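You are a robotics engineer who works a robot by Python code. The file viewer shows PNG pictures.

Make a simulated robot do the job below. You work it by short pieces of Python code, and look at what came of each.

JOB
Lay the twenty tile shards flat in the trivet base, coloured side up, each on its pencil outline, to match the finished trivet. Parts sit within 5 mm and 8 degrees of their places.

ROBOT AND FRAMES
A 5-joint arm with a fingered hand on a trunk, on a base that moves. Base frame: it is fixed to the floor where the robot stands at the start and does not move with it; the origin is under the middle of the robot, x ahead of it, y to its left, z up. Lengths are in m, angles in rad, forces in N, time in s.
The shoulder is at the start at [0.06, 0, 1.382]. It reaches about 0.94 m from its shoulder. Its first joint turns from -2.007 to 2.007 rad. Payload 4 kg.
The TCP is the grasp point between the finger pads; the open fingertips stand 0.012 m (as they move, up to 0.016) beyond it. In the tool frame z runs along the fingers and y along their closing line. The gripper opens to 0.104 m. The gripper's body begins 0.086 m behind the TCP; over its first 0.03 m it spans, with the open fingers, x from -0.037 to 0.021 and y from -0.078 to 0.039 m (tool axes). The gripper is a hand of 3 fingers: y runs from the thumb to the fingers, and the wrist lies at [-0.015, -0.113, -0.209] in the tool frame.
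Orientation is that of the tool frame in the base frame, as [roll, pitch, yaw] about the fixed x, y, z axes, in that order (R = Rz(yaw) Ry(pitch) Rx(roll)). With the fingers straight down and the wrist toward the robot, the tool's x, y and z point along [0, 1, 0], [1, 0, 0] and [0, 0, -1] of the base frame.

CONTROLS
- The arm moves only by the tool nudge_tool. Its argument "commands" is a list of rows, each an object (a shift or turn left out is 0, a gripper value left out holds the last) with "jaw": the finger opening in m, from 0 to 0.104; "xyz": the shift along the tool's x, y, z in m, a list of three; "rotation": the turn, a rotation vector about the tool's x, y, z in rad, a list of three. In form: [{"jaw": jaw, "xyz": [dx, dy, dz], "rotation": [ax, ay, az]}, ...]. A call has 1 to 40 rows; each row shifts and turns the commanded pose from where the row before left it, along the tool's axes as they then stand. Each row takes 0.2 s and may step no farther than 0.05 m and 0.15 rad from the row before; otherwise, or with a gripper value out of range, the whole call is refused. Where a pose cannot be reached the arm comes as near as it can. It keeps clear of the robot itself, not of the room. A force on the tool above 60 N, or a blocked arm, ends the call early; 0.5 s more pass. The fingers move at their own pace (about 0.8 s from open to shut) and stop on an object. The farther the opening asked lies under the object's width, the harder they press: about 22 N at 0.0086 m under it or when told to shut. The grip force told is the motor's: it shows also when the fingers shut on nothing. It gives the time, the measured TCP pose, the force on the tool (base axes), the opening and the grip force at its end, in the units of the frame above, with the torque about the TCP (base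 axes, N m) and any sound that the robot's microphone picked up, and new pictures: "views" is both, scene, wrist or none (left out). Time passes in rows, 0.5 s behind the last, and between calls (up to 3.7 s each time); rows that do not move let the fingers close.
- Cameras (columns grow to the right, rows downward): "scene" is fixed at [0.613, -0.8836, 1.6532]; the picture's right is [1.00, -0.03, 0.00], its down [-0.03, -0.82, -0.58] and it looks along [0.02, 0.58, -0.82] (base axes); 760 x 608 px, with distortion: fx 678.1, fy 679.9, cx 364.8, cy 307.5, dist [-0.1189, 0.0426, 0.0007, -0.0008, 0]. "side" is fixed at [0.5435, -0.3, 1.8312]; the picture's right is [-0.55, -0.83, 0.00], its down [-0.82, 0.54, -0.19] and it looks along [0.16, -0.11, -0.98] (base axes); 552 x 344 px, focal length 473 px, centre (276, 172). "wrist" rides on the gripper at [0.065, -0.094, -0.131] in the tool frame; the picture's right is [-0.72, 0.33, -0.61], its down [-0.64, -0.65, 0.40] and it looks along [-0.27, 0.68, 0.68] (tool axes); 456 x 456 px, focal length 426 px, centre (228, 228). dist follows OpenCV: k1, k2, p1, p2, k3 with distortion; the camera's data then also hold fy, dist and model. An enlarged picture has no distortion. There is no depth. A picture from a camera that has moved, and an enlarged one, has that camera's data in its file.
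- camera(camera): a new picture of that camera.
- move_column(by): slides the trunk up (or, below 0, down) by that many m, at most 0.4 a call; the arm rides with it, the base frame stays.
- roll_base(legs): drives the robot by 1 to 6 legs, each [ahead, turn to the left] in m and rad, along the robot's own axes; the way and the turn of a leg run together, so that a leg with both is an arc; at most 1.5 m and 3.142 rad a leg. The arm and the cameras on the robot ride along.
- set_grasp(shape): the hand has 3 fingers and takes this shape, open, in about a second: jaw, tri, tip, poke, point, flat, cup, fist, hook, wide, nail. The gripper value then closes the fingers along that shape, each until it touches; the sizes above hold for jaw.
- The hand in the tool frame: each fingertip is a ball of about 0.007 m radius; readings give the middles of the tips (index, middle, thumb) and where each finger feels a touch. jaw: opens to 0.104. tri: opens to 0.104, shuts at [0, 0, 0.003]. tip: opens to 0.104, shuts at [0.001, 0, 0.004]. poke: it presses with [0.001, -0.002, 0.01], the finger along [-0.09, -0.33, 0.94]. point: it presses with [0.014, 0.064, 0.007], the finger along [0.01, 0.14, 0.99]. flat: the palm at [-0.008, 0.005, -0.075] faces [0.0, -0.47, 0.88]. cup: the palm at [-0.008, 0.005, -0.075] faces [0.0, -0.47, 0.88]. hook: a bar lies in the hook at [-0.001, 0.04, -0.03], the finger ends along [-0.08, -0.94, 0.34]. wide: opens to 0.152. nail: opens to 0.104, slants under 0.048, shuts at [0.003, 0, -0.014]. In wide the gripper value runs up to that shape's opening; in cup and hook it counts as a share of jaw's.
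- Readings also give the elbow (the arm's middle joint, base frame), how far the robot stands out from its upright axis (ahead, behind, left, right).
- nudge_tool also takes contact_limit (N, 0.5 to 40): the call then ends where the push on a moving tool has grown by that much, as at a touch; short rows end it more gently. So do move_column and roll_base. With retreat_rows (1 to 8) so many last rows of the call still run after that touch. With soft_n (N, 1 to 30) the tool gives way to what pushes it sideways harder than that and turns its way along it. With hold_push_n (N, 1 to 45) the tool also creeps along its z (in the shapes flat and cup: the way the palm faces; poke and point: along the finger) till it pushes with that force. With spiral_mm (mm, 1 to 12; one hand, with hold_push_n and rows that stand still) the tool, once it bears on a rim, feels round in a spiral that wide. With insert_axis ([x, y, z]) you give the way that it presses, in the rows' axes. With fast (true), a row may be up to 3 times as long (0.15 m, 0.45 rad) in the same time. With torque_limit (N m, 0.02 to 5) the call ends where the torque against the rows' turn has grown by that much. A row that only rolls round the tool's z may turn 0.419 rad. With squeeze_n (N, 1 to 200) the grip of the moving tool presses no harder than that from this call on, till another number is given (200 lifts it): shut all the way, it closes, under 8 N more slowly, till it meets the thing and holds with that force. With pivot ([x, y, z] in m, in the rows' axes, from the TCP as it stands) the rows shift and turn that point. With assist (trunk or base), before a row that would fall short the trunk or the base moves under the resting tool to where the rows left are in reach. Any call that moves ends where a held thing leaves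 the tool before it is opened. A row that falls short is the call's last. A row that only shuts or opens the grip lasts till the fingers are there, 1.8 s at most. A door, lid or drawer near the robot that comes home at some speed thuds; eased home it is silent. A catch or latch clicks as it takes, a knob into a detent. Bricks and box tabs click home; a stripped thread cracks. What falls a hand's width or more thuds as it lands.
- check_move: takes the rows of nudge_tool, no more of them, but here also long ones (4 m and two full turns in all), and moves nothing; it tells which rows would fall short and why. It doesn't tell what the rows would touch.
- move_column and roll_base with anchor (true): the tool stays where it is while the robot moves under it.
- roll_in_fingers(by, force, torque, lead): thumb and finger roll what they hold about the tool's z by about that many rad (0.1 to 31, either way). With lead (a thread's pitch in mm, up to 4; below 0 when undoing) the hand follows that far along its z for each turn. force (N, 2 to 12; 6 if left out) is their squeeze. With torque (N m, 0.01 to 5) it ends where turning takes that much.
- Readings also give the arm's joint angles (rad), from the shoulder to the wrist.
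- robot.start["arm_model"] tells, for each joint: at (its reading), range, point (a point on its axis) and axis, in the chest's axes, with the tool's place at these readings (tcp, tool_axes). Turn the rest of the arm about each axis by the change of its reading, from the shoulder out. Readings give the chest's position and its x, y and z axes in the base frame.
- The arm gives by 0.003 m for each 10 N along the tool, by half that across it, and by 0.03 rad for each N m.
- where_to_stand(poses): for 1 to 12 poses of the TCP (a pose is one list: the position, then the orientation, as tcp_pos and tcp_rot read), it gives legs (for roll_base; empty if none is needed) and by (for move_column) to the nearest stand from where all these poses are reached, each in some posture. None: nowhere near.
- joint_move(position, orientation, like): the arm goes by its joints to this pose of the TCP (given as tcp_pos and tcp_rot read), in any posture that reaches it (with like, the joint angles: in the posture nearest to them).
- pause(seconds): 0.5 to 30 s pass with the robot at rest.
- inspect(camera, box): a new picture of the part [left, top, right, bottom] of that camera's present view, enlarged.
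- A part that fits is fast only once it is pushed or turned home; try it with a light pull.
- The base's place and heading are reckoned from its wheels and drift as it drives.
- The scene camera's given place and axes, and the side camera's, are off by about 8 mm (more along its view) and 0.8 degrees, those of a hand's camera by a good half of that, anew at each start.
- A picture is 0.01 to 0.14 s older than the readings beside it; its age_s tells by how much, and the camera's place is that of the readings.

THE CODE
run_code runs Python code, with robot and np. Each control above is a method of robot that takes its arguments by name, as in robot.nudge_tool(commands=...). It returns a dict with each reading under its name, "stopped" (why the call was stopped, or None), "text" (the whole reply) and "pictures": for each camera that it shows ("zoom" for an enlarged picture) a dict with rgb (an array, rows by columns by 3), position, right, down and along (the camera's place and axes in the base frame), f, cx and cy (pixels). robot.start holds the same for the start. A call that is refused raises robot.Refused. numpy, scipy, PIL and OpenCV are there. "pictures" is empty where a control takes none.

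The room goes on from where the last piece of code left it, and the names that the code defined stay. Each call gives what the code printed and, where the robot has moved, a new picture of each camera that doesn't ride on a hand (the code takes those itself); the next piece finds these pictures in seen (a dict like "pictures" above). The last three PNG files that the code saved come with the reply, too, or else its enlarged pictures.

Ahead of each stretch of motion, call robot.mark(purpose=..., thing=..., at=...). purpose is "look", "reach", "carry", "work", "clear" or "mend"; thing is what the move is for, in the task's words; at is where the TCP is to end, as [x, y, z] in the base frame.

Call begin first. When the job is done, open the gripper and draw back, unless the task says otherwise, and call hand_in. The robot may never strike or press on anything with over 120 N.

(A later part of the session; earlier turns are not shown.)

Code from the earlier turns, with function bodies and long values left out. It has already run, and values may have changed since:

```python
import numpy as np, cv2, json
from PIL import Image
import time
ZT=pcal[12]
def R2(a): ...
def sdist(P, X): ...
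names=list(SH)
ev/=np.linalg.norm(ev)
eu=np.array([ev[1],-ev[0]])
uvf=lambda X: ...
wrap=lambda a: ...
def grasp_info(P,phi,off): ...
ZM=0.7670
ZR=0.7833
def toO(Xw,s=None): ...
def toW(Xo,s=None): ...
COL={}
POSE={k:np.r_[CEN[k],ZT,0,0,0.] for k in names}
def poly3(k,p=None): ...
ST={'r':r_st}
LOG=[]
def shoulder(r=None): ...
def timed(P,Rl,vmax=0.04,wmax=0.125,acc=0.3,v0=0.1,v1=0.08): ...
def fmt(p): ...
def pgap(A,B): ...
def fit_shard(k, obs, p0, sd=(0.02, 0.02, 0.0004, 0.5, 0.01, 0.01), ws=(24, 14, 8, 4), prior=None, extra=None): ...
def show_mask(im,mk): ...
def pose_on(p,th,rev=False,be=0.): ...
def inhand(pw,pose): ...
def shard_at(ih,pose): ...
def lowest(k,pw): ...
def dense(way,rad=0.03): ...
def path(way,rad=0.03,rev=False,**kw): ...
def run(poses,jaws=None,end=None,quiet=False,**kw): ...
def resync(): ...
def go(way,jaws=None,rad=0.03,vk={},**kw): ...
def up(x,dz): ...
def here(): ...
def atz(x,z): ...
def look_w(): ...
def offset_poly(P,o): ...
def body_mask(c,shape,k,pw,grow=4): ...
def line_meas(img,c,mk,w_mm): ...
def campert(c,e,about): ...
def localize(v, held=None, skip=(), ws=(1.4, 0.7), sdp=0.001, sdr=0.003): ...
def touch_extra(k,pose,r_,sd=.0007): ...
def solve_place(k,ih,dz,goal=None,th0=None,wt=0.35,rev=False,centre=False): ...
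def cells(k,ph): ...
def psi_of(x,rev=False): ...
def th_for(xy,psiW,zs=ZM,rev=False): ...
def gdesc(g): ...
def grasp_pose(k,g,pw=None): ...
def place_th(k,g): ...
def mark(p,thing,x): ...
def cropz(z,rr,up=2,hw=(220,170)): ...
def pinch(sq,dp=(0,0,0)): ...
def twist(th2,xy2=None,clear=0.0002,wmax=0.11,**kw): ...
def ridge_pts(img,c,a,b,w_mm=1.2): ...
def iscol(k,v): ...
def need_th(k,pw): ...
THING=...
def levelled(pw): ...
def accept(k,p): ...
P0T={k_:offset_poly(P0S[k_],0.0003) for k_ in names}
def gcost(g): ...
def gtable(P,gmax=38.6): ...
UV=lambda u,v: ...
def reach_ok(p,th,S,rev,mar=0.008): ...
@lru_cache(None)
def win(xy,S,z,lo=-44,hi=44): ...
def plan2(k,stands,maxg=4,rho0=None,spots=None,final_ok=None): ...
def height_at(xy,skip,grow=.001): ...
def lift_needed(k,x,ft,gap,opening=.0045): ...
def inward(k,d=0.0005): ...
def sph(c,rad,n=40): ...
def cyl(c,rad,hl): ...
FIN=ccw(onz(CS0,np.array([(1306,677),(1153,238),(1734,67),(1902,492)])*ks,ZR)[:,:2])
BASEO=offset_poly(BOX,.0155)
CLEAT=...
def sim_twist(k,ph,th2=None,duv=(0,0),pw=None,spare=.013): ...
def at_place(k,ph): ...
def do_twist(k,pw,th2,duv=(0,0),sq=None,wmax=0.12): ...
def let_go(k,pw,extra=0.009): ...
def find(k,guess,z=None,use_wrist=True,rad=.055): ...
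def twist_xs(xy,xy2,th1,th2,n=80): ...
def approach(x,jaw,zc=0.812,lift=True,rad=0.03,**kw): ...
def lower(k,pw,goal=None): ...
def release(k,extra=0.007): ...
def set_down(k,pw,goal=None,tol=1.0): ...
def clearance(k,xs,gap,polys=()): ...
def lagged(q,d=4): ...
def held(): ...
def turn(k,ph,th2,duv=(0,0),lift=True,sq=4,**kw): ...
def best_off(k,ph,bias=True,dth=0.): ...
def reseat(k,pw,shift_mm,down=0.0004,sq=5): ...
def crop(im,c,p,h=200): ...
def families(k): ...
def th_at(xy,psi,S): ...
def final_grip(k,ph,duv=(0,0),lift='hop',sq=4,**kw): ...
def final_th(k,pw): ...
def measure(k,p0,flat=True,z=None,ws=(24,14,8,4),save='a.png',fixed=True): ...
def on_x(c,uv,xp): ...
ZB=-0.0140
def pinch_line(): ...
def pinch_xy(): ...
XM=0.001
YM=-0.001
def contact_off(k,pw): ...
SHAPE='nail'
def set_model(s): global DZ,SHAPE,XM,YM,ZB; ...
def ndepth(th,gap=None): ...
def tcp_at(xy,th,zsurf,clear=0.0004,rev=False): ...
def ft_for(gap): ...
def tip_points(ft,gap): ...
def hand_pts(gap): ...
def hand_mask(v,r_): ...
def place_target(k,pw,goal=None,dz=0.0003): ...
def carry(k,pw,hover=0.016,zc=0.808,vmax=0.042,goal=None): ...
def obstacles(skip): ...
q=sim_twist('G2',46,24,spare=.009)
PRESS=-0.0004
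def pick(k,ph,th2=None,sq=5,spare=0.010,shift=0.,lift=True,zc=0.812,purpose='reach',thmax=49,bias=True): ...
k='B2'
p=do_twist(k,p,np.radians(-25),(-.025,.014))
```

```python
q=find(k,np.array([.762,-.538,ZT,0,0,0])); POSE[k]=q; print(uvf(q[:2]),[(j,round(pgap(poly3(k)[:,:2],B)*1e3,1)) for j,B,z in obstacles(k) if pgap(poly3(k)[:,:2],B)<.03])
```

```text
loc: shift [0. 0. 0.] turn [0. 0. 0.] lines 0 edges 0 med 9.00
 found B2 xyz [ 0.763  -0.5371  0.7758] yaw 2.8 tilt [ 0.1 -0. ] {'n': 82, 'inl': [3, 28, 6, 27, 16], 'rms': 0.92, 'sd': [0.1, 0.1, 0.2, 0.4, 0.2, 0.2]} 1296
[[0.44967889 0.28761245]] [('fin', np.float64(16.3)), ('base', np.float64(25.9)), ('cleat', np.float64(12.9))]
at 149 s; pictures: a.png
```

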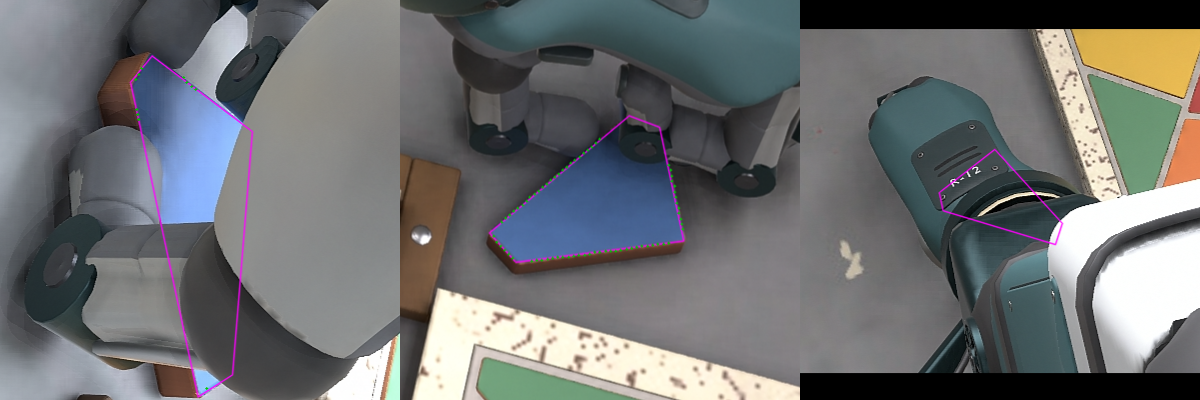

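```python
def simulate(P,q0,B,spin,mu,c):
    # P polygon; q0 (n,3) poses; B (T,n,2,2) ball centres; spin (T,n) slip from the wrist roll per step; all in mm
    e=np.roll(P,-1,0)-P; L2_=(e**2).sum(1); q=q0.copy(); n=len(q); D=np.zeros((n,3,3)); D[:,0,0]=D[:,1,1]=1; D[:,2,2]=c**2; out=[q.copy()]; kn=300.; minm=np.full(n,99.)
    for t in range(1,len(B)):
        cs,sn=np.cos(q[:,2]),np.sin(q[:,2]); Rm=np.array([[cs,-sn],[sn,cs]]).transpose(2,0,1); C=[]
        for i in range(2):
            b=np.einsum('nji,nj->ni',Rm,B[t-1,:,i]-q[:,:2]); s=np.clip(((b[:,None]-P)*e).sum(-1)/L2_,0,1); cp=P+s[...,None]*e; dd=np.linalg.norm(b[:,None]-cp,axis=-1); j=dd.argmin(1); ar=np.arange(n)
            cp=cp[ar,j]; d=dd[ar,j]; nn=np.einsum('nij,nj->ni',Rm,(cp-b)/np.maximum(d,1e-6)[:,None]); r_=np.einsum('nij,nj->ni',Rm,cp); tt=np.c_[-nn[:,1],nn[:,0]]
            Jn=np.c_[nn,r_[:,0]*nn[:,1]-r_[:,1]*nn[:,0]]; Jt=np.c_[tt,r_[:,0]*tt[:,1]-r_[:,1]*tt[:,0]]; vb=B[t,:,i]-B[t-1,:,i]
            C.append((Jn,Jt,7.3-d+(vb*nn).sum(1),(vb*tt).sum(1)))
            m=np.minimum(s[ar,j],1-s[ar,j])*np.sqrt(L2_[j]); minm=np.where(d<7.6,np.minimum(minm,m),minm)
        V=np.zeros((n,3)); fn=[np.zeros(n),np.zeros(n)]
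        for it in range(7):
            A=D.copy(); rhs=np.zeros((n,3)); act=[]
            for i,(Jn,Jt,pen,vt) in enumerate(C):
                a=(pen-(Jn*V).sum(1))>0; ct=mu*fn[i]/np.sqrt((vt-(Jt*V).sum(1))**2+spin[t]**2+1e-4)
                A+=kn*a[:,None,None]*Jn[:,:,None]*Jn[:,None]+ct[:,None,None]*Jt[:,:,None]*Jt[:,None]; rhs+=kn*(a*pen)[:,None]*Jn+(ct*vt)[:,None]*Jt
            V=np.linalg.solve(A,rhs[...,None])[...,0]; fn=[np.maximum(0,kn*(pen-(Jn*V).sum(1))) for Jn,_,pen,_ in C]
        q=q+V; out.append(q.copy())
    return np.array(out),minm
def stroke_xs(xy,duv,bend,th1,th2,n):
    # the pinch's middle runs along an arc of chord duv, turning by bend
    d=duv[0]*eu+duv[1]*ev; t=np.linspace(0,1,n)
    if abs(bend)<1e-3: pts=t[:,None]*d
    else:
        z=(np.exp(1j*bend*t)-1)/(np.exp(1j*bend)-1)*complex(*d); pts=np.c_[z.real,z.imag]
    return np.array([tcp_at(xy+p_,th1+(th2-th1)*a,ZM,0.0003) for p_,a in zip(pts,t)]),pts
def plan_stroke(k,th1s,th2,duvs,top=4,wmax=None,pw=None,minclear=3.,verbose=True):
    pw=POSE[k] if pw is None else pw; P=P0T[k]; wmax=wmax or (.041 if SHAPE=='nail' else .078); N=50; cand=[]; Bs=[]; Sp=[]; ST['gap']=.04
    for th1 in th1s:
        for duv in duvs:
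            x0=tcp_at(pw[:2],np.radians(th1),ZM); x1=tcp_at(pw[:2]+duv[0]*eu+duv[1]*ev,np.radians(th2),ZM); bend=wrap(psi_of(x1)-psi_of(x0))
            xs,pts=stroke_xs(pw[:2],duv,bend,np.radians(th1),np.radians(th2),N); psi=np.unwrap([psi_of(a) for a in xs]); dirs=np.c_[np.cos(psi),np.sin(psi)]
            for off in np.arange(-.026,.0261,.002):
                g=grasp_info(P,psi[0]-pw[3],off)
                if g is None or g['mar']<.004 or g['w']>wmax or g['w']<.012: continue
                c0=R2(pw[3])@g['mid']; hl=(g['w']+.0155)/2
                Bs.append(np.stack([c0+pts+hl*dirs,c0+pts-hl*dirs],1)*1e3); Sp.append(np.full(N,7*abs(np.radians(th2-th1))/N)); cand.append(dict(th1=th1,th2=th2,duv=duv,bend=bend,off=off,g=g,xy=pw[:2]+c0,hand=np.degrees(bend)))
    if not cand: print('no contacts'); return []
    B=np.array(Bs).transpose(1,0,2,3); Sp=np.array(Sp).T; n=len(cand); res_=[]; mins=[]
    for mu,c,sh in((.5,24,(0,0)),(.35,30,(1,-1)),(.35,17,(-1,1)),(.65,30,(-1,-1)),(.65,17,(1,1))):
        o,m=simulate(P*1e3,np.tile([sh[0]*.8,sh[1]*.8,pw[3]],(n,1)),B,Sp,mu,c); res_.append(o); mins.append(m)
    res_=np.array(res_); rot=np.degrees(res_[:,-1,:,2]-pw[3]); sg=np.sign(cand[0]['hand'])
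    for i,c in enumerate(cand):
        c['rot']=rot[:,i]; c['mar']=float(np.min(np.array(mins)[:,i])); c['spread']=float(np.linalg.norm(res_[:,-1,i,:2]-res_[0,-1,i,:2],axis=1).max())
        c['score']=(sg*rot[:,i]).min()-max(0,4-c['mar'])*3-c['spread']*1.0-np.hypot(*c['duv'])*100
        c['poses']=[np.r_[pw[:2]+a[:2]/1e3,ZT,a[2],0,0] for a in res_[0,::7,i]]
    out=[]
    for c in sorted(cand,key=lambda c:-c['score'])[:60]:
        ST['gap']=c['g']['w']; xs,_=stroke_xs(c['xy'],c['duv'],c['bend'],np.radians(c['th1']),np.radians(th2),8)
        cl=sorted(clearance(k,xs,c['g']['w'],[poly3(k,a)[:,:2] for a in c['poses']])+clearance(k,xs[:1],c['g']['w']+.008),key=lambda t:t[1])[0]
        if cl[1]<minclear or not all(reach_ok(a[:3],a[3],shoulder(),0,.003) for a in xs): continue
        c['cl']=cl; out.append(c)
        if verbose: print(' th %d>%d duv %s off %.0f w %.0f edges %s hand %.0f rot'%(c['th1'],th2,tuple(int(a*1e3) for a in c['duv']),c['off']*1e3,c['g']['w']*1e3,c['g']['edges'],c['hand']),np.round(c['rot']),'mar %.1f spread %.1f'%(c['mar'],c['spread']),cl)
        if len(out)>=top: break
    return out
t0=time.time()
G_=[(a,b) for a in(-.04,-.02,0) for b in(0,.02,.04)]
print('nail'); Cn=plan_stroke('B2',[24,18,12,6,0,-8],-35,G_)
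set_model('tip'); print('tip'); Ct=plan_stroke('B2',[32,26,20,12,4],-42,G_); set_model('nail'); print(time.time()-t0)
```

```text
nail
tip
 th 26>-42 duv (-40, 40) off -6 w 27 edges (3, 1) hand 82 rot [ 95.  91.  95.  96. 101.] mar 13.0 spread 0.6 ('iDIP-fin', 4.2)
 th 26>-42 duv (-40, 40) off -4 w 28 edges (3, 1) hand 82 rot [95. 90. 93. 96. 99.] mar 10.6 spread 0.6 ('iDIP-fin', 5.1)
 th 32>-42 duv (-40, 40) off 2 w 31 edges (3, 1) hand 87 rot [93. 90. 92. 95. 96.] mar 5.4 spread 0.7 ('iDIP-fin', 3.6)
 th 32>-42 duv (-40, 40) off -0 w 30 edges (3, 1) hand 87 rot [93. 90. 92. 95. 98.] mar 7.7 spread 0.9 ('iDIP-fin', 3.6)
20.8495135307312
at 149 s; pictures: none, as the robot has not moved
```

```python
def final_yaw(k,ph,xy):
    # the yaw at which a shard at xy can be taken and set down with no further turn
    g=best_off(k,ph,False); t=place_th(k,g); return psi_of(tcp_at(xy,t,ZM))-np.radians(ph),t
def approach(x,jaw,zc=0.812,lift=True,rad=0.03,first=None,**kw):
    h=here(); zl=lambda a:a[2]-ndepth(a[3]); base=toO([.7,-.4,ZM])[2]
    if lift=='hop':
        z=max(h[2] if zl(h)>base+.016 else h[2]+.019,x[2]+.019); way=([atz(h,z)] if z>h[2]+.003 else [])+[atz(x,z),x]; rad=0.008; kw=dict(wmax=.14,vmax=.025)
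    else: way=([atz(h,zc)] if lift and h[2]<zc-.004 else [])+[atz(x,zc-.008),x]
    ps=path(way,rad,**kw); js=[None]*len(ps)
    free=h[2]+.012 if zl(h)<base+.03 and len(way)>2 else -1
    i0=next((i for i,(p,_) in enumerate(ps) if p[2]>free),0); js[min(i0+1,len(ps)-1) if free>0 else 0]=jaw
    if first is not None: ps=[ST['cmd']]+ps; js=[first]+js
    return run(ps,js,end=x)
def cur_gap(): ft=np.array(ST['r']['fingertips']); return ft[0,1]-ft[2,1]-.0145
def do_stroke(k,c,lift='hop',first=None,purpose='work',zc=0.812):
    g=c['g']; ST['gap']=g['w']; xs,pts=stroke_xs(c['xy'],c['duv'],c['bend'],np.radians(c['th1']),np.radians(c['th2']),80)
    x=up(xs[0],.0005); mark('reach' if purpose=='work' else purpose,THING[k],x); r=approach(x,g['w']+.009,zc=zc+DZ,lift=lift,first=first)
    if r['stopped']: return None
    v=look_w(); localize(v,None,ws=(2.5,1.2,.8)); e=np.clip(v['e'][:3],-.0012,.0012)
    xs[:,:3]-=e*[.6,.6,.4]; h=here(); xs+=(h-xs[0])*np.clip(1-np.arange(80)/8,0,1)[:,None]
    Rl=[pose_on(a[:3],a[3]) for a in xs]; Rl[0]=ST['cmd'][1]; ps=timed(xs[:,:3],Rl,vmax=.012,wmax=.125)
    mark(purpose,THING[k],xs[-1]); r=run([ST['cmd']]+ps,[g['w']+.0008]+[None]*len(ps),end=xs[-1],squeeze_n=2)
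    pe=c['poses'][-1]; p=measure(k,pe,ws=(36,24,14,8,4)); p[2]=ZT; p[4:]=0; POSE[k]=p; return p
def switch(s,first=None,height=0.016):
    # rise clear and change the hand's shape
    h=here(); base=toO([.7,-.4,ZM])[2]; z=base+.0125+height
    if h[2]<z-.002:
        ps=path([atz(h,z)],vmax=.015,v0=.3,v1=.3); run(([ST['cmd']] if first else [])+ps,([first] if first else [])+[None]*len(ps),end=atz(h,z))
    r=robot.set_grasp(shape=s); ST['r']=r; set_model(s)
set_model('tip')
y_,t_=final_yaw('B2',290,POSE['B2'][:2]-.035*eu+.03*ev); print(np.degrees([y_,t_]))
Ct=plan_stroke('B2',[26,22],-24,[(-.035,.03),(-.03,.035),(-.04,.04)]); set_model('nail')
mark('mend',THING[k],up(here(),.04)); switch('tip',first=cur_gap()+.008,height=.02)
p=do_stroke(k,Ct[0]); print(np.degrees(final_yaw(k,290,p[:2])))
```

```text
[-283.61095952  -19.68418316]
 th 26>-24 duv (-40, 40) off -8 w 26 edges (3, 1) hand 68 rot [82. 76. 84. 82. 87.] mar 15.6 spread 0.5 ('iDIP-fin', 3.2)
 th 26>-24 duv (-40, 40) off -6 w 27 edges (3, 1) hand 68 rot [82. 76. 83. 83. 85.] mar 13.2 spread 0.4 ('iDIP-fin', 4.2)
 th 26>-24 duv (-30, 35) off -8 w 26 edges (3, 1) hand 67 rot [80. 74. 81. 81. 83.] mar 15.7 spread 0.2 ('iDIP-fin', 3.2)
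 th 26>-24 duv (-40, 40) off -4 w 28 edges (3, 1) hand 68 rot [81. 75. 82. 83. 85.] mar 10.9 spread 0.6 ('iDIP-fin', 5.1)
t 151.4 n6 err [ 0.7  0.6 -0.4] [-0.  -0.   0.1] F [-0.4, -0.8, -0.3] w 0.0271 g 0.0 tips [[1.6, 21.3, -14.1], [2.2, -21.2, -14.4]]   
t 155.1 n12 err [-1.   1.5 -0.9] [-0.   0.2  0.2] F [0.4, 0.0, -0.3] w 0.0368 g 0.0 tips [[0.6, 25.2, 4.0], [0.2, -25.1, 2.9]]   
  loc: shift [-0.7  1.8 -1.7] turn [ 0.01  0.01 -0.02] lines 0 edges 45 med 1.55
t 159.6 n17 err [0.7 0.3 0. ] [-0.1 -0.2  0.2] F [0.2, 0.3, -0.7] w 0.0271 g 0.1 tips [[0.9, 20.7, 3.7], [-0.4, -21.1, 3.4]]   
  loc: shift [-0.1  0.4  0.1] turn [-0.01 -0.02  0.01] lines 0 edges 17 med 0.74
  hand by shard [ 1.1 -0.2 -0.3]
  B2 xyz [ 0.8063 -0.5109  0.7757] yaw 70.6 tilt [0.1 0. ] | d [ 1.5 -0.3 -0.1] -14.4 inl [9, 26, 11, 40, 28] rms 0.83 cams [52, 82, 9] sd [0.1, 0.1, 0.1, 0.3, 0.2, 0.2]
[-283.34989953  -19.67780331]
at 160 s; pictures: scene, side, a.png
```

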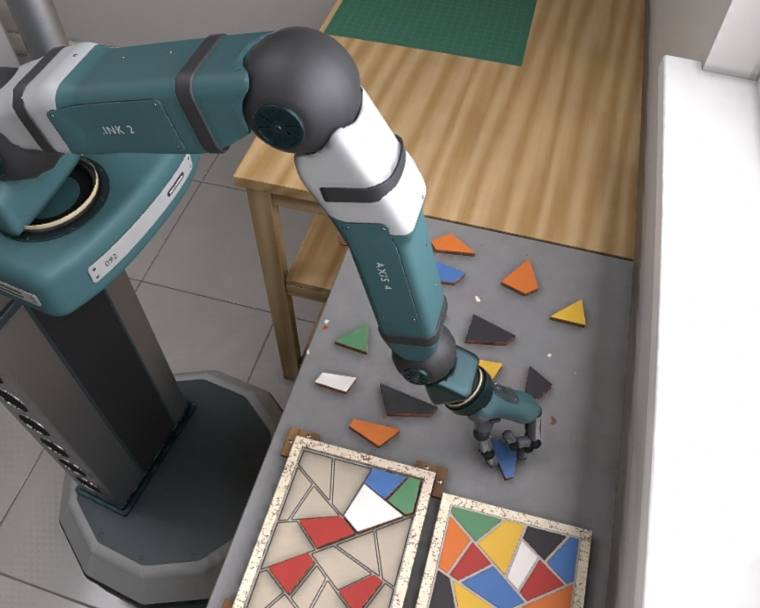

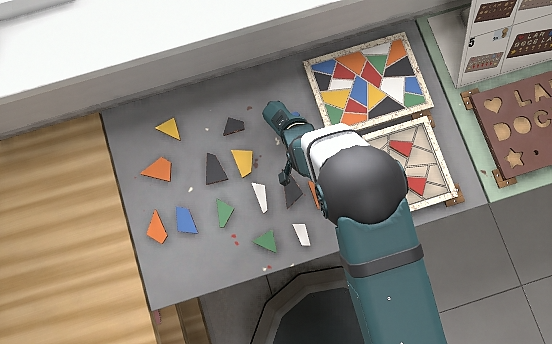

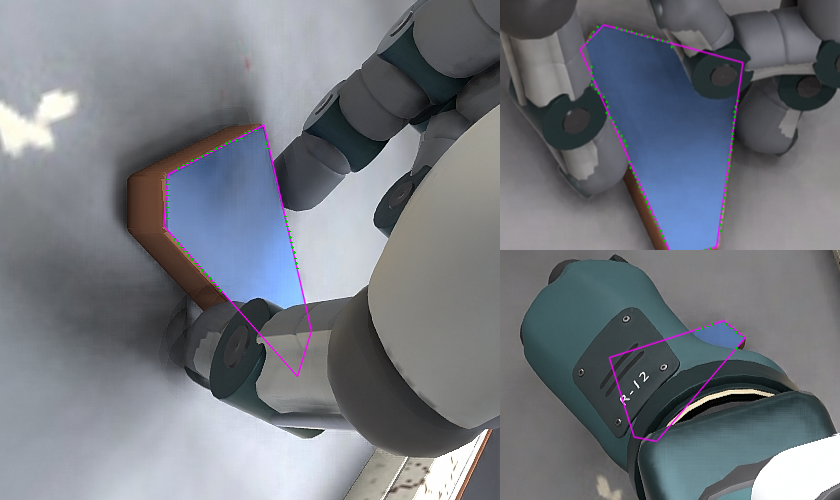

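```python
def plan_stroke(k,th1s,th2,duvs,top=2,wmax=None,pw=None,minclear=3.,verbose=True,movew=60):
    pw=POSE[k] if pw is None else pw; P=P0T[k]; wmax=wmax or (.040 if SHAPE=='nail' else .078); N=50; cand=[]; Bs=[]; Sp=[]; ST['gap']=.04
    for th1 in th1s:
        for duv in duvs:
            x0=tcp_at(pw[:2],np.radians(th1),ZM); x1=tcp_at(pw[:2]+duv[0]*eu+duv[1]*ev,np.radians(th2),ZM); bend=wrap(psi_of(x1)-psi_of(x0))
            xs,pts=stroke_xs(pw[:2],duv,bend,np.radians(th1),np.radians(th2),N); psi=np.unwrap([psi_of(a) for a in xs]); dirs=np.c_[np.cos(psi),np.sin(psi)]
            for off in np.arange(-.024,.0241,.002):
                g=grasp_info(P,psi[0]-pw[3],off)
                if g is None or g['mar']<.004 or g['w']>wmax or g['w']<.012: continue
                c0=R2(pw[3])@g['mid']; hl=(g['w']+.0155)/2
                Bs.append(np.stack([c0+pts+hl*dirs,c0+pts-hl*dirs],1)*1e3); Sp.append(np.full(N,5*abs(np.radians(th2-th1))/N)); cand.append(dict(th1=th1,th2=th2,duv=duv,bend=bend,off=off,g=g,xy=pw[:2]+c0,hand=np.degrees(bend)))
    if not cand: print('no contacts'); return []
    B=np.array(Bs).transpose(1,0,2,3); Sp=np.array(Sp).T; n=len(cand); res_=[]; mins=[]
    for mu,c,sh in((.8,24,(0,0)),(.45,30,(1,-1)),(.45,17,(-1,1)),(.9,30,(-1,-1)),(.7,17,(1,1))):
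        o,m=simulate(P*1e3,np.tile([sh[0]*.8,sh[1]*.8,pw[3]],(n,1)),B,Sp,mu,c); res_.append(o); mins.append(m)
    res_=np.array(res_); rot=np.degrees(res_[:,-1,:,2]-pw[3]); sg=np.sign(cand[0]['hand'])
    for i,c in enumerate(cand):
        c['rot']=rot[:,i]; c['mar']=float(np.min(np.array(mins)[:,i])); c['spread']=float(np.linalg.norm(res_[:,-1,i,:2]-res_[0,-1,i,:2],axis=1).max())
        c['score']=min((sg*rot[:,i]).min(),abs(c['hand']))-max(0,4-c['mar'])*3-c['spread']*1.0-np.hypot(*c['duv'])*movew-np.ptp(rot[:,i])*.2
        c['poses']=[np.r_[pw[:2]+a[:2]/1e3,ZT,a[2],0,0] for a in res_[0,::7,i]]
    out=[]; bad={}
    for c in sorted(cand,key=lambda c:-c['score'])[:50]:
        ST['gap']=c['g']['w']; xs,_=stroke_xs(c['xy'],c['duv'],c['bend'],np.radians(c['th1']),np.radians(th2),8)
        cl=sorted(clearance(k,xs,c['g']['w'],[poly3(k,a)[:,:2] for a in c['poses']])+clearance(k,xs[:1],c['g']['w']+.009),key=lambda t:t[1])[0]
        if cl[1]<minclear or not all(reach_ok(a[:3],a[3],shoulder(),0,.003) for a in xs): bad[cl[0] if cl[1]<minclear else 'reach']=bad.get(cl[0],0)+1; continue
        c['cl']=cl; out.append(c)
        if verbose: print(' ',k,'th %d>%d duv %s off %.0f w %.0f edges %s g %.0f hand %.0f rot'%(c['th1'],th2,tuple(int(round(a*1e3)) for a in c['duv']),c['off']*1e3,c['g']['w']*1e3,c['g']['edges'],np.degrees(c['g']['g']),c['hand']),np.round(c['rot']),'mar %.1f spread %.1f'%(c['mar'],c['spread']),cl)
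        if len(out)>=top: break
    if not out: print(' ',k,'none',bad)
    return out
GR=[(a,b) for a in(-.025,0,.025) for b in(-.025,0,.025)]
t0=time.time(); CAND={}
for k_,a,b in(('O1',[-46,-40],45),('B3',[-46,-40],45),('G2',[-46,-40],45),('G3',[-46,-40],45),('K1',[45,40],-46),('Y2',[45,40],-46),('W2',[45,40],-46),('Y1',[45,40],-46)):
    CAND[k_]=plan_stroke(k_,a,b,GR)
print(time.time()-t0)
def draw_map(extra=()):
    im=np.full((720,1150,3),200,np.uint8); f=lambda P:(np.c_[uvf(P)[:,0]*1500+20,716-uvf(P)[:,1]*1500]).astype(np.int32)
    for j,B,z in obstacles(None)[::-1]:
        cv2.fillPoly(im,[f(B)],tuple(int(a) for a in COL[j]) if j in COL else (150,120,90))
        if j in COL: cv2.putText(im,j,tuple(int(a) for a in f(B).mean(0)-[12,-5]),0,.55,(0,0,0) if j[0]!='K' else (255,255,255),2)
    for P in extra: cv2.polylines(im,[f(P)],True,(255,0,255),1)
    for a in np.arange(0,.8,.1): cv2.line(im,(int(a*1500+20),0),(int(a*1500+20),720),(170,170,170),1); cv2.line(im,(0,int(716-a*1500)),(1150,int(716-a*1500)),(170,170,170),1)
    Image.fromarray(im).save('a.png')
draw_map([poly3(j,c[0]['poses'][-1])[:,:2] for j,c in CAND.items() if c])
```

```text
O1 th -46>45 duv (25, 25) off 16 w 59 edges (3, 0) g 80 hand -96 rot [-108.  -90. -117.  -91. -120.] mar 4.0 spread 11.8 ('mPIP-Y1', 6.8)
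  O1 th -46>45 duv (25, 25) off 18 w 52 edges (3, 0) g 80 hand -96 rot [-105.  -81. -122.  -83. -126.] mar 4.0 spread 12.4 ('mPIP-Y1', 6.9)
  B3 th -46>45 duv (25, -25) off -10 w 33 edges (3, 1) g 19 hand -96 rot [ -97.  -98.  -99.  -98. -100.] mar 18.4 spread 0.3 ('iDIP-O3', 6.8)
  B3 th -46>45 duv (25, -25) off -6 w 34 edges (3, 1) g 19 hand -96 rot [-102.  -99.  -98. -100.  -99.] mar 18.1 spread 0.6 ('iDIP-O3', 5.5)
  G2 th -40>45 duv (0, 25) off 24 w 16 edges (3, 1) g 27 hand -93 rot [-87. -78. -85. -84. -88.] mar 8.0 spread 2.7 ('iDIP-mat', 12.3)
  G2 th -40>45 duv (-25, 25) off -2 w 33 edges (3, 1) g 25 hand -90 rot [-74. -73. -74. -73. -76.] mar 5.8 spread 0.9 ('iDIP-mat', 12.0)
  G3 th -46>45 duv (25, 25) off 12 w 46 edges (2, 0) g 80 hand -103 rot [-105.  -88. -117.  -88. -117.] mar 0.0 spread 16.2 ('mPIP-W3', 4.8)
  G3 th -46>45 duv (0, 25) off 12 w 46 edges (2, 0) g 80 hand -99 rot [-87. -76. -99. -79. -95.] mar 0.0 spread 10.2 ('index-W2', 8.1)
  K1 th 40>-46 duv (-25, 25) off -6 w 31 edges (2, 0) g 41 hand 92 rot [78. 72. 75. 78. 76.] mar 9.3 spread 0.6 ('iDIP-mat', 10.1)
  K1 th 40>-46 duv (-25, 25) off -8 w 30 edges (2, 0) g 41 hand 92 rot [78. 72. 75. 78. 79.] mar 11.4 spread 0.4 ('iDIP-mat', 10.1)
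  Y2 th 45>-46 duv (0, 25) off -12 w 54 edges (1, 3) g 68 hand 94 rot [94. 91. 97. 92. 96.] mar 0.0 spread 5.0 ('index-B2', 6.8)
  Y2 th 45>-46 duv (-25, 25) off -12 w 54 edges (1, 3) g 68 hand 96 rot [100.  99.  85.  97.  92.] mar 0.0 spread 15.8 ('index-B2', 7.7)
  W2 th 45>-46 duv (0, 25) off -10 w 46 edges (1, 3) g 78 hand 95 rot [96. 95. 99. 95. 98.] mar 0.0 spread 6.2 ('mPIP-K3', 3.5)
  W2 th 40>-46 duv (0, -25) off 4 w 41 edges (2, 3) g 60 hand 94 rot [81. 71. 88. 71. 96.] mar 2.8 spread 6.5 ('shard-K3', 3.1)
  Y1 th 45>-46 duv (-25, 25) off -14 w 39 edges (0, 2) g 77 hand 93 rot [ 92.  87. 103.  87. 100.] mar 1.1 spread 8.7 ('iDIP-mat', 9.9)
  Y1 th 40>-46 duv (-25, 25) off -16 w 38 edges (0, 2) g 80 hand 91 rot [ 88.  84. 100.  83.  96.] mar 1.0 spread 9.9 ('iDIP-mat', 10.0)
21.506081104278564
at 160 s; pictures: a.png
```

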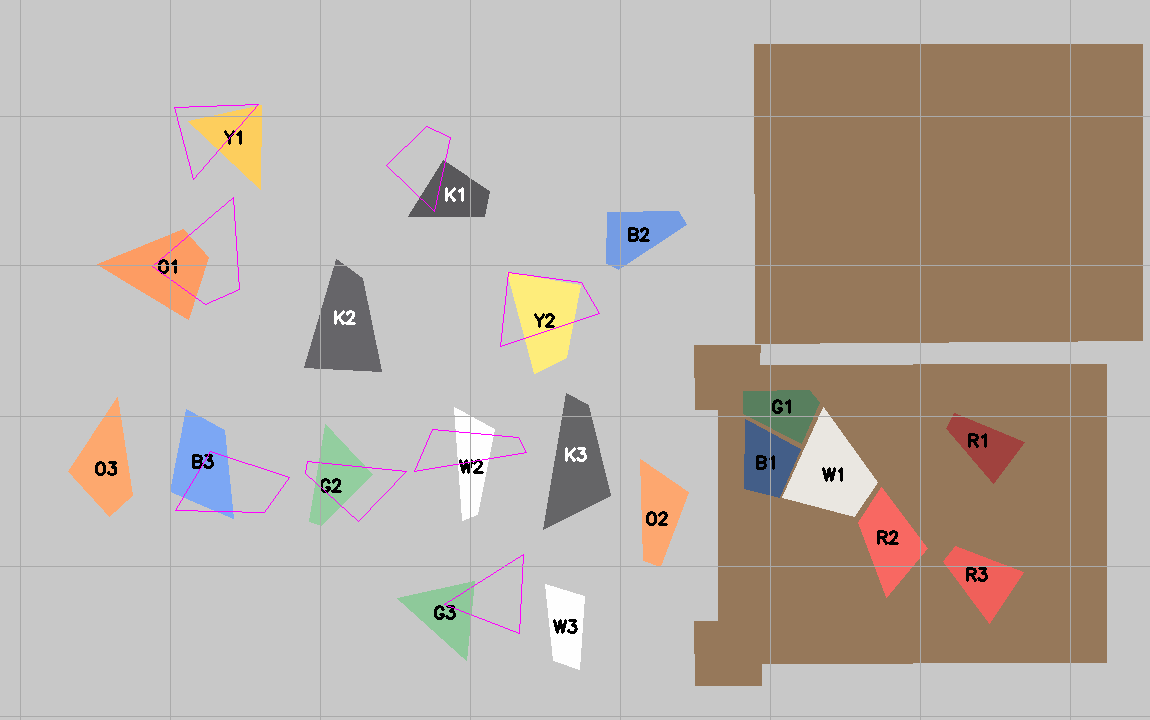

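```python
import inspect as _i
def plan_stroke(k,th1s,th2,duvs,top=2,wmax=None,pw=None,minclear=3.,verbose=True,movew=60,gmax=55,want=None):
    pw=POSE[k] if pw is None else pw; P=P0T[k]; wmax=wmax or (.039 if SHAPE=='nail' else .078); N=50; cand=[]; Bs=[]; Sp=[]; ST['gap']=.04
    for th1 in th1s:
        for duv in duvs:
            x0=tcp_at(pw[:2],np.radians(th1),ZM); x1=tcp_at(pw[:2]+duv[0]*eu+duv[1]*ev,np.radians(th2),ZM); bend=wrap(psi_of(x1)-psi_of(x0)); xs=None
            for off in np.arange(-.020,.0201,.002):
                g=grasp_info(P,psi_of(x0)-pw[3],off)
                if g is None or g['mar']<.0045 or g['w']>wmax or g['w']<.012 or g['g']>np.radians(gmax): continue
                if xs is None: xs,pts=stroke_xs(pw[:2],duv,bend,np.radians(th1),np.radians(th2),N); psi=np.unwrap([psi_of(a) for a in xs]); dirs=np.c_[np.cos(psi),np.sin(psi)]
                c0=R2(pw[3])@g['mid']; hl=(g['w']+.0155)/2
                Bs.append(np.stack([c0+pts+hl*dirs,c0+pts-hl*dirs],1)*1e3); Sp.append(np.full(N,5*abs(np.radians(th2-th1))/N)); cand.append(dict(th1=th1,th2=th2,duv=duv,bend=bend,off=off,g=g,xy=pw[:2]+c0,hand=np.degrees(bend)))
    if not cand: print('no contacts'); return []
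    B=np.array(Bs).transpose(1,0,2,3); Sp=np.array(Sp).T; n=len(cand); res_=[]; mins=[]
    for mu,c,sh in((.8,24,(0,0)),(.45,30,(1,-1)),(.45,17,(-1,1)),(.9,30,(-1,-1)),(.7,17,(1,1))):
        o,m=simulate(P*1e3,np.tile([sh[0]*.8,sh[1]*.8,pw[3]],(n,1)),B,Sp,mu,c); res_.append(o); mins.append(m)
    res_=np.array(res_); rot=np.degrees(res_[:,-1,:,2]-pw[3]); sg=np.sign(cand[0]['hand'])
    for i,c in enumerate(cand):
        c['rot']=rot[:,i]; c['mar']=float(np.min(np.array(mins)[:,i])); c['spread']=float(np.linalg.norm(res_[:,-1,i,:2]-res_[0,-1,i,:2],axis=1).max())
        gain=min((sg*rot[:,i]).min(),abs(c['hand'])); 
        if want is not None: gain=-abs(rot[0,i]*.5+c['hand']*.5-want)*.5-abs(rot[0,i]-c['hand'])*.5
        c['score']=gain-max(0,4-c['mar'])*8-c['spread']*3.0-np.hypot(*c['duv'])*movew-np.ptp(rot[:,i])*.6
        c['poses']=[np.r_[pw[:2]+a[:2]/1e3,ZT,a[2],0,0] for a in res_[0,::7,i]]
    out=[]; bad={}
    for c in sorted(cand,key=lambda c:-c['score'])[:70]:
        ST['gap']=c['g']['w']; xs,_=stroke_xs(c['xy'],c['duv'],c['bend'],np.radians(c['th1']),np.radians(th2),8)
        cl=sorted(clearance(k,xs,c['g']['w'],[poly3(k,a)[:,:2] for a in c['poses']])+clearance(k,xs[:1],c['g']['w']+.009),key=lambda t:t[1])[0]
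        if cl[1]<minclear or not all(reach_ok(a[:3],a[3],shoulder(),0,.003) for a in xs): key=cl[0] if cl[1]<minclear else 'reach'; bad[key]=bad.get(key,0)+1; continue
        c['cl']=cl; out.append(c)
        if verbose: print(' ',k,'th %d>%d duv %s off %.0f w %.0f e%s g %.0f hand %.0f rot'%(c['th1'],th2,tuple(int(round(a*1e3)) for a in c['duv']),c['off']*1e3,c['g']['w']*1e3,c['g']['edges'],np.degrees(c['g']['g']),c['hand']),np.round(c['rot']),'mar %.1f spread %.1f'%(c['mar'],c['spread']),cl)
        if len(out)>=top: break
    if bad and verbose: print('   blocked',bad)
    return out
GR=[(a,b) for a in(-.04,-.02,0,.02,.04) for b in(-.04,-.02,0,.02,.04)]
t0=time.time(); CAND={}
for k_,a,b in(('O1',[-40,-30,-22,-15,-8],46),('G2',[-46,-38,-32,-26],45),('G3',[-40,-32,-25,-18],46),('K1',[40,32,26,20],-46),('Y2',[45,35,20,10,3,-4],-46),('W2',[35,25,18,12,6],-46),('Y1',[45,38,31,25],-46)):
    CAND[k_]=plan_stroke(k_,a,b,GR)
print(time.time()-t0)
draw_map([poly3(j,c[0]['poses'][-1])[:,:2] for j,c in CAND.items() if c])
```

```text
O1 th -22>46 duv (-40, 40) off 10 w 63 e(2, 0) g 35 hand -73 rot [-83. -78. -82. -80. -82.] mar 4.6 spread 3.1 ('mPIP-mat', 11.4)
  O1 th -22>46 duv (-40, 40) off 8 w 61 e(2, 0) g 36 hand -73 rot [-83. -77. -83. -80. -82.] mar 6.9 spread 3.3 ('mPIP-mat', 11.4)
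  G2 th -32>45 duv (20, 40) off 2 w 30 e(3, 1) g 19 hand -89 rot [-93. -87. -88. -95. -93.] mar 10.6 spread 0.7 ('index-K2', 4.6)
  G2 th -32>45 duv (20, 40) off 4 w 29 e(3, 1) g 19 hand -89 rot [-94. -87. -90. -94. -97.] mar 12.4 spread 0.6 ('index-K2', 6.2)
  G3 th -18>46 duv (-40, 0) off -2 w 43 e(1, 0) g 43 hand -67 rot [-76. -69. -78. -68. -79.] mar 9.8 spread 2.4 ('mPIP-mat', 11.7)
  G3 th -18>46 duv (-40, 20) off -0 w 46 e(1, 0) g 43 hand -68 rot [-81. -73. -83. -73. -82.] mar 5.9 spread 2.9 ('mPIP-mat', 11.6)
  K1 th 32>-46 duv (-40, -40) off 8 w 39 e(2, 0) g 32 hand 89 rot [95. 89. 92. 95. 95.] mar 4.4 spread 2.6 ('iDIP-K2', 3.9)
  K1 th 26>-46 duv (-40, -40) off 2 w 35 e(2, 0) g 26 hand 84 rot [94. 86. 92. 94. 94.] mar 7.8 spread 2.8 ('iDIP-K2', 3.5)
   blocked {'iDIP-K2': 6, 'shard-K2': 1}
  Y2 th 35>-46 duv (40, -20) off 8 w 43 e(2, 3) g 41 hand 84 rot [89. 72. 90. 75. 95.] mar 5.2 spread 3.3 ('thumb-K3', 4.4)
  Y2 th 35>-46 duv (40, -40) off 16 w 32 e(2, 3) g 42 hand 84 rot [86. 70. 91. 75. 97.] mar 14.4 spread 1.9 ('thumb-K3', 3.1)
   blocked {'thumb-K3': 9, 'shard-W2': 3, 'shard-K3': 2}
  W2 th 6>-46 duv (-40, 20) off -0 w 69 e(2, 0) g 32 hand 62 rot [63. 59. 60. 64. 62.] mar 2.6 spread 1.6 ('iDIP-G2', 3.1)
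  W2 th 12>-46 duv (-20, -40) off -6 w 63 e(2, 0) g 29 hand 70 rot [81. 68. 78. 80. 82.] mar 0.0 spread 4.6 ('iDIP-G2', 7.3)
   blocked {'index-K2': 1, 'shard-G2': 2, 'index-G2': 3}
  Y1 th 25>-46 duv (40, -40) off 12 w 26 e(1, 2) g 35 hand 76 rot [73. 70. 72. 73. 72.] mar 20.9 spread 0.3 ('iDIP-mat', 10.2)
  Y1 th 25>-46 duv (40, -40) off 10 w 28 e(1, 2) g 35 hand 76 rot [75. 70. 74. 74. 75.] mar 18.4 spread 0.4 ('iDIP-mat', 10.2)
53.01992082595825
at 160 s; pictures: a.png
```

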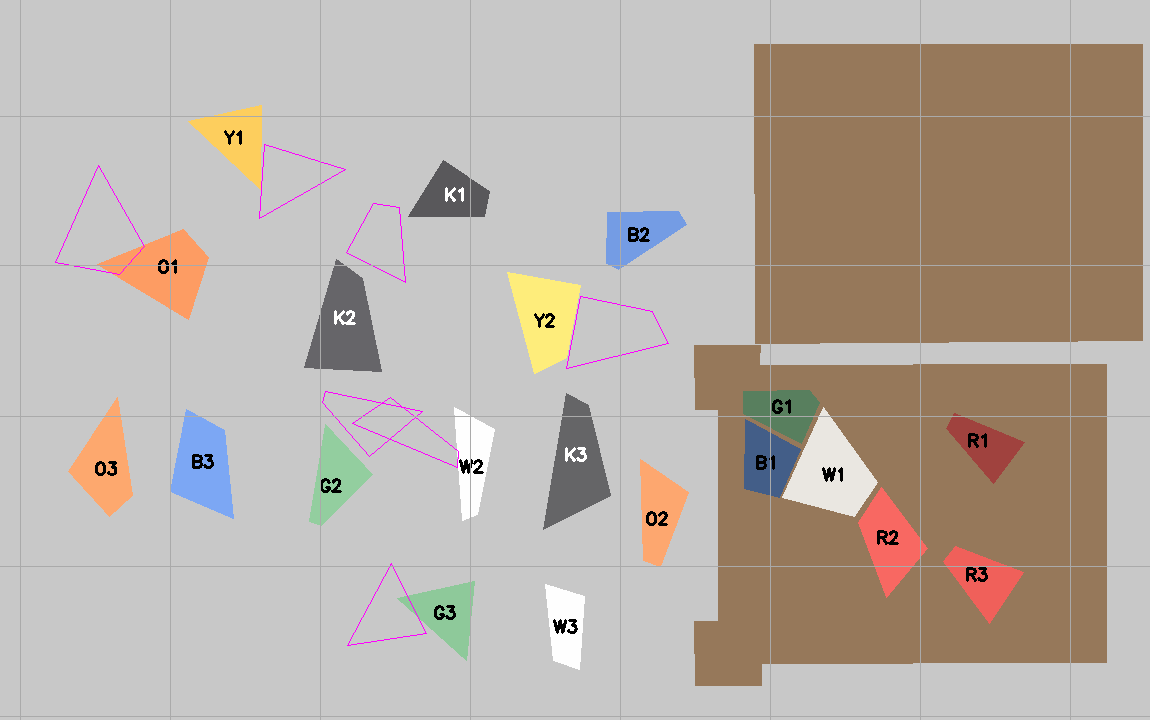

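```python
def approach(x,jaw,zc=0.812,lift=True,rad=0.03,first=None,**kw):
    h=here(); zl=lambda a:a[2]-ndepth(a[3]); base=toO([.7,-.4,ZM])[2]
    if lift=='hop':
        far=np.linalg.norm((x-h)[:2])>.05; up_=.024 if far else .019
        z=max(h[2] if zl(h)>base+.016 else h[2]+up_,x[2]+up_); way=([atz(h,z)] if z>h[2]+.003 else [])+[atz(x,z),x]; rad=0.011 if far else .008; kw=dict(wmax=.14,vmax=.04 if far else .025)
    else: way=([atz(h,zc)] if lift and h[2]<zc-.004 else [])+[atz(x,zc-.008),x]
    ps=path(way,rad,**kw); js=[None]*len(ps)
    free=h[2]+.012 if zl(h)<base+.03 and len(way)>2 else -1
    i0=next((i for i,(p,_) in enumerate(ps) if p[2]>free),0); js[min(i0+1,len(ps)-1) if free>0 else 0]=jaw
    if first is not None: ps=[ST['cmd']]+ps; js=[first]+js
    return run(ps,js,end=x)
k='O1'; p=do_stroke(k,CAND[k][1],first=cur_gap()+.006); Image.open('a.png').save('b.png')
k='K1'; C=plan_stroke(k,[32,26],-47,[(-.04,-.03),(-.035,-.035),(-.04,-.02),(-.03,-.03)],minclear=4.5)
```

```text
t 163.0 n14 err [ 0.8  0.5 -0.5] [-0.   0.1  0. ] F [0.6, 0.0, 0.3] w 0.0723 g 0.1 tips [[-0.4, 42.3, 4.6], [-0.8, -43.8, 2.7]] touch [[2.9, 46.5, 12.5], None, None]  
  loc: shift [-0.   0.3 -1. ] turn [-0.04  0.04  0.05] lines 0 edges 54 med 0.31
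t 165.6 n19 err [-34.   -5.9   1.2] [-42.    9.6  38.6] F [0.5, 0.5, -0.1] w 0.0634 g 0.0 tips [[-0.5, 38.6, 4.1], [-0.5, -38.7, 2.9]] touch [[3.0, 42.3, 12.3], None, None] stopped in row 10: the held thing left the tool; the commanded pose is now the measured one 
  loc: shift [ 0.6  0.6 -0.1] turn [0.01 0.01 0.05] lines 0 edges 9 med 0.67
  O1 xyz [ 0.9012 -0.182   0.7756] yaw -132.6 tilt [-0. -0.] | d [-13.  -13.1  -0.2] -49.5 inl [29, 0, 0, 3] rms 0.69 cams [32, 9, 0] sd [0.6, 0.2, 0.2, 0.6, 0.2, 0.2]
  K1 th 32>-47 duv (-40, -30) off 4 w 37 e(2, 0) g 32 hand 90 rot [93. 88. 91. 93. 93.] mar 8.2 spread 2.2 ('iDIP-K2', 6.3)
  K1 th 32>-47 duv (-40, -30) off 6 w 38 e(2, 0) g 32 hand 90 rot [93. 88. 91. 93. 93.] mar 6.1 spread 2.3 ('iDIP-K2', 6.3)
at 166 s; pictures: scene, side, a.png, b.png
```

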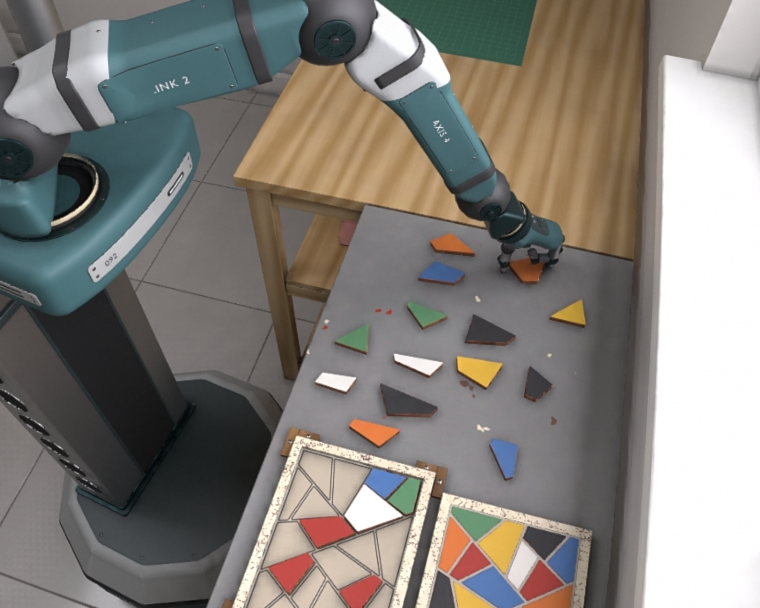

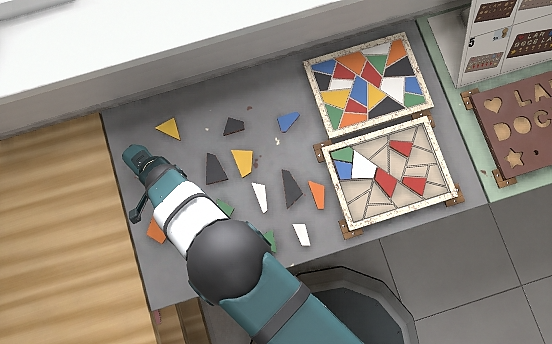

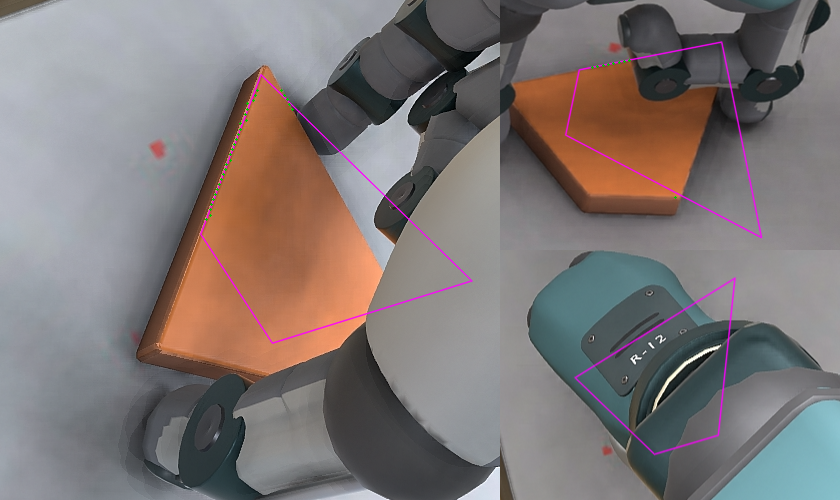

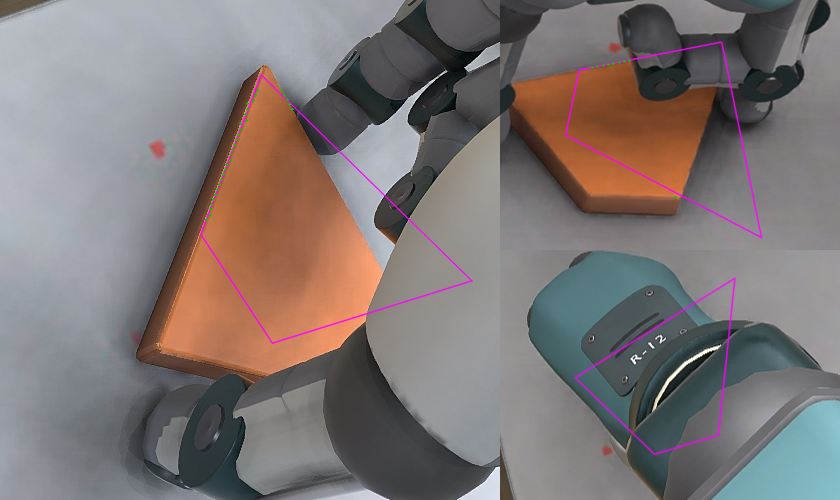

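```python
import inspect, time
POSE['O1']=find('O1',np.array([.885,-.18,ZT,np.radians(-37),0,0]))
print(fmt(POSE['O1']), np.degrees(ST['th']), here())
print({a:b for a,b in CAND['O1'][1].items() if np.size(b)<8} if isinstance(CAND['O1'][1],dict) else CAND['O1'][1])
```

```text
  loc: shift [ 0.6  0.6 -0.1] turn [0.01 0.01 0.05] lines 0 edges 9 med 0.67
 found O1 xyz [ 0.8899 -0.1786  0.7756] yaw -28.7 tilt [ 0.1 -0.1] {'n': 145, 'inl': [11, 10, 39, 66], 'rms': 0.76, 'sd': [0.1, 0.1, 0.1, 0.2, 0.2, 0.2]} 2431
xyz [ 0.8899 -0.1786  0.7758] yaw -28.7 tilt [0. 0.] 3.8104126411483557 [ 0.87885468 -0.16498132  0.77219868  0.06650425  0.00244359]
{'th1': -22, 'th2': 46, 'duv': (-0.04, 0.04), 'bend': np.float64(-1.2743848459905718), 'off': np.float64(0.007999999999999976), 'g': {'phi': np.float64(0.681720406890989), 'off': np.float64(0.007999999999999976), 'mid': array([-0.00404216,  0.00702252]), 'w': np.float64(0.06149053828691693), 'g': np.float64(0.6201742383725504), 'mar': np.float64(0.008445335067629003), 'com': np.float64(0.010875522995110054), 'edges': (2, 0), 'n': (array([0.99576975, 0.09188362]), array([-0.56726597, -0.82353465]))}, 'xy': array([ 0.87064142, -0.19456613]), 'hand': np.float64(-73.01687315068918), 'rot': array([-82.88994554, -77.41434799, -82.60382253, -80.04506322,
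       -81.99817646]), 'mar': 6.932307661763057, 'spread': 3.2924932478041042, 'score': np.float64(56.45992232949883), 'cl': ('mPIP-mat', 11.4)}
at 166 s; pictures: a.png
```

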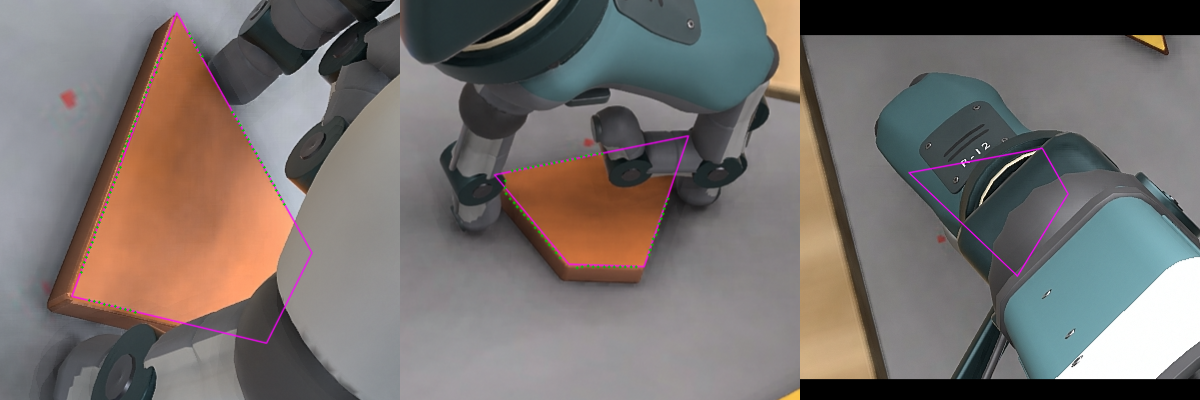

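```python
draw_map()
```

```text
at 166 s; pictures: a.png
```

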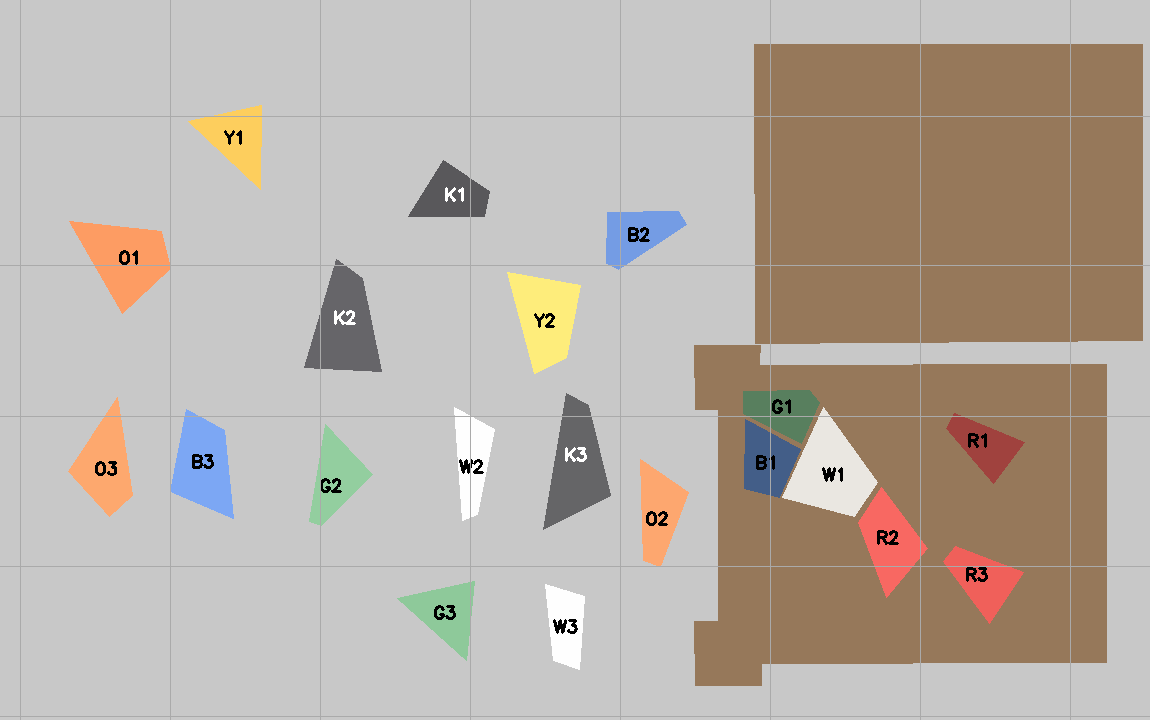

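```python
c=CAND['O1'][1]; g=c['g']; ST['gap']=g['w']
xs,pts=stroke_xs(c['xy'],c['duv'],c['bend'],np.radians(c['th1']),np.radians(c['th2']),80)
i0=int(np.argmin(abs(xs[:,3]-ST['th']))); print(i0, (xs[i0]-here())[:3]*1e3, np.degrees(psi_of(xs[i0])-psi_of(here())))
def sim_rest(k,xs,w,pw=None):
    pw=POSE[k] if pw is None else pw
    psi=np.unwrap([psi_of(a) for a in xs]); dirs=np.c_[np.cos(psi),np.sin(psi)]
    mid=np.array([toW(a[:3]+pose_on(a[:3],a[3])@[XM,YM,ZB])[:2] for a in xs])-pw[:2]; hl=(w+.0155)/2
    B=(np.stack([mid+hl*dirs,mid-hl*dirs],1)*1e3)[:,None]; Sp=np.full((len(xs),1),5*abs(xs[-1,3]-xs[0,3])/len(xs))
    print('ball dist',sdist(poly3(k,pw)[:,:2],B[0,0]/1e3+pw[:2])*1e3)
    for mu,cc in((.8,24),(.45,30),(.45,17)):
        o,m=simulate(P0T[k]*1e3,np.array([[0,0,pw[3]]]),B,Sp,mu,cc); print(np.round(o[-1,0,:2],1),'yaw %.1f'%np.degrees(o[-1,0,2]),np.round(m,1))
    return np.r_[pw[:2]+o[-1,0,:2]/1e3,ZT,o[-1,0,2],0,0]
pe=sim_rest('O1',xs[i0:],g['w'])
print(LOG[-1][1]['text'])
```

```text
30 [ 0.33903413 -0.65410133 -0.29792277] -0.06265036569478387
ball dist [ 7.46400587 14.35947684]
[24.1  5.4] yaw -75.2 [4.8]
[26.   6.4] yaw -70.0 [4.7]
[24.   5.6] yaw -75.6 [4.8]
time_s: 165.6
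tcp_pos: [0.8788, -0.1653, 0.7733]
tcp_rot: [-3.137, -0.065, 1.703]
wrist_force: [0.5, 0.5, -0.1]
ft_torque: [-0.01, -0.04, -0.01]
gripper_width: 0.0634
gripper_force: 0.0
shape: tip
fingertips: [[-0.0005, 0.0386, 0.0041], [-0.0094, -0.0037, -0.0473], [-0.0005, -0.0387, 0.0029]]
touch: [[0.003, 0.0423, 0.0123], -, -]
joint angles: [-0.634, 1.253, 0.0, 1.388, 0.0, -0.143, 0.11]
elbow: [0.5747, -0.2528, 1.2736]
joints allow a turn about the tool's z of: [0.0, 0.0]
trunk travel left (down, up): [-0.716, 0.274]
robot x, y, heading: [0.1942, -0.3037, -0.409]
stands out: [0.625, 0.286, 0.438, 0.326]
chest position: [0.1928, -0.3024, 1.2021]
chest axes: [[0.9163, -0.4006, 0.0001], [0.4006, 0.9163, -0.0004], [0.0, 0.0004, 1.0]]
stopped in row 10: the held thing left the tool; the commanded pose is now the measured one
at 166 s; pictures: none, as the robot has not moved
```

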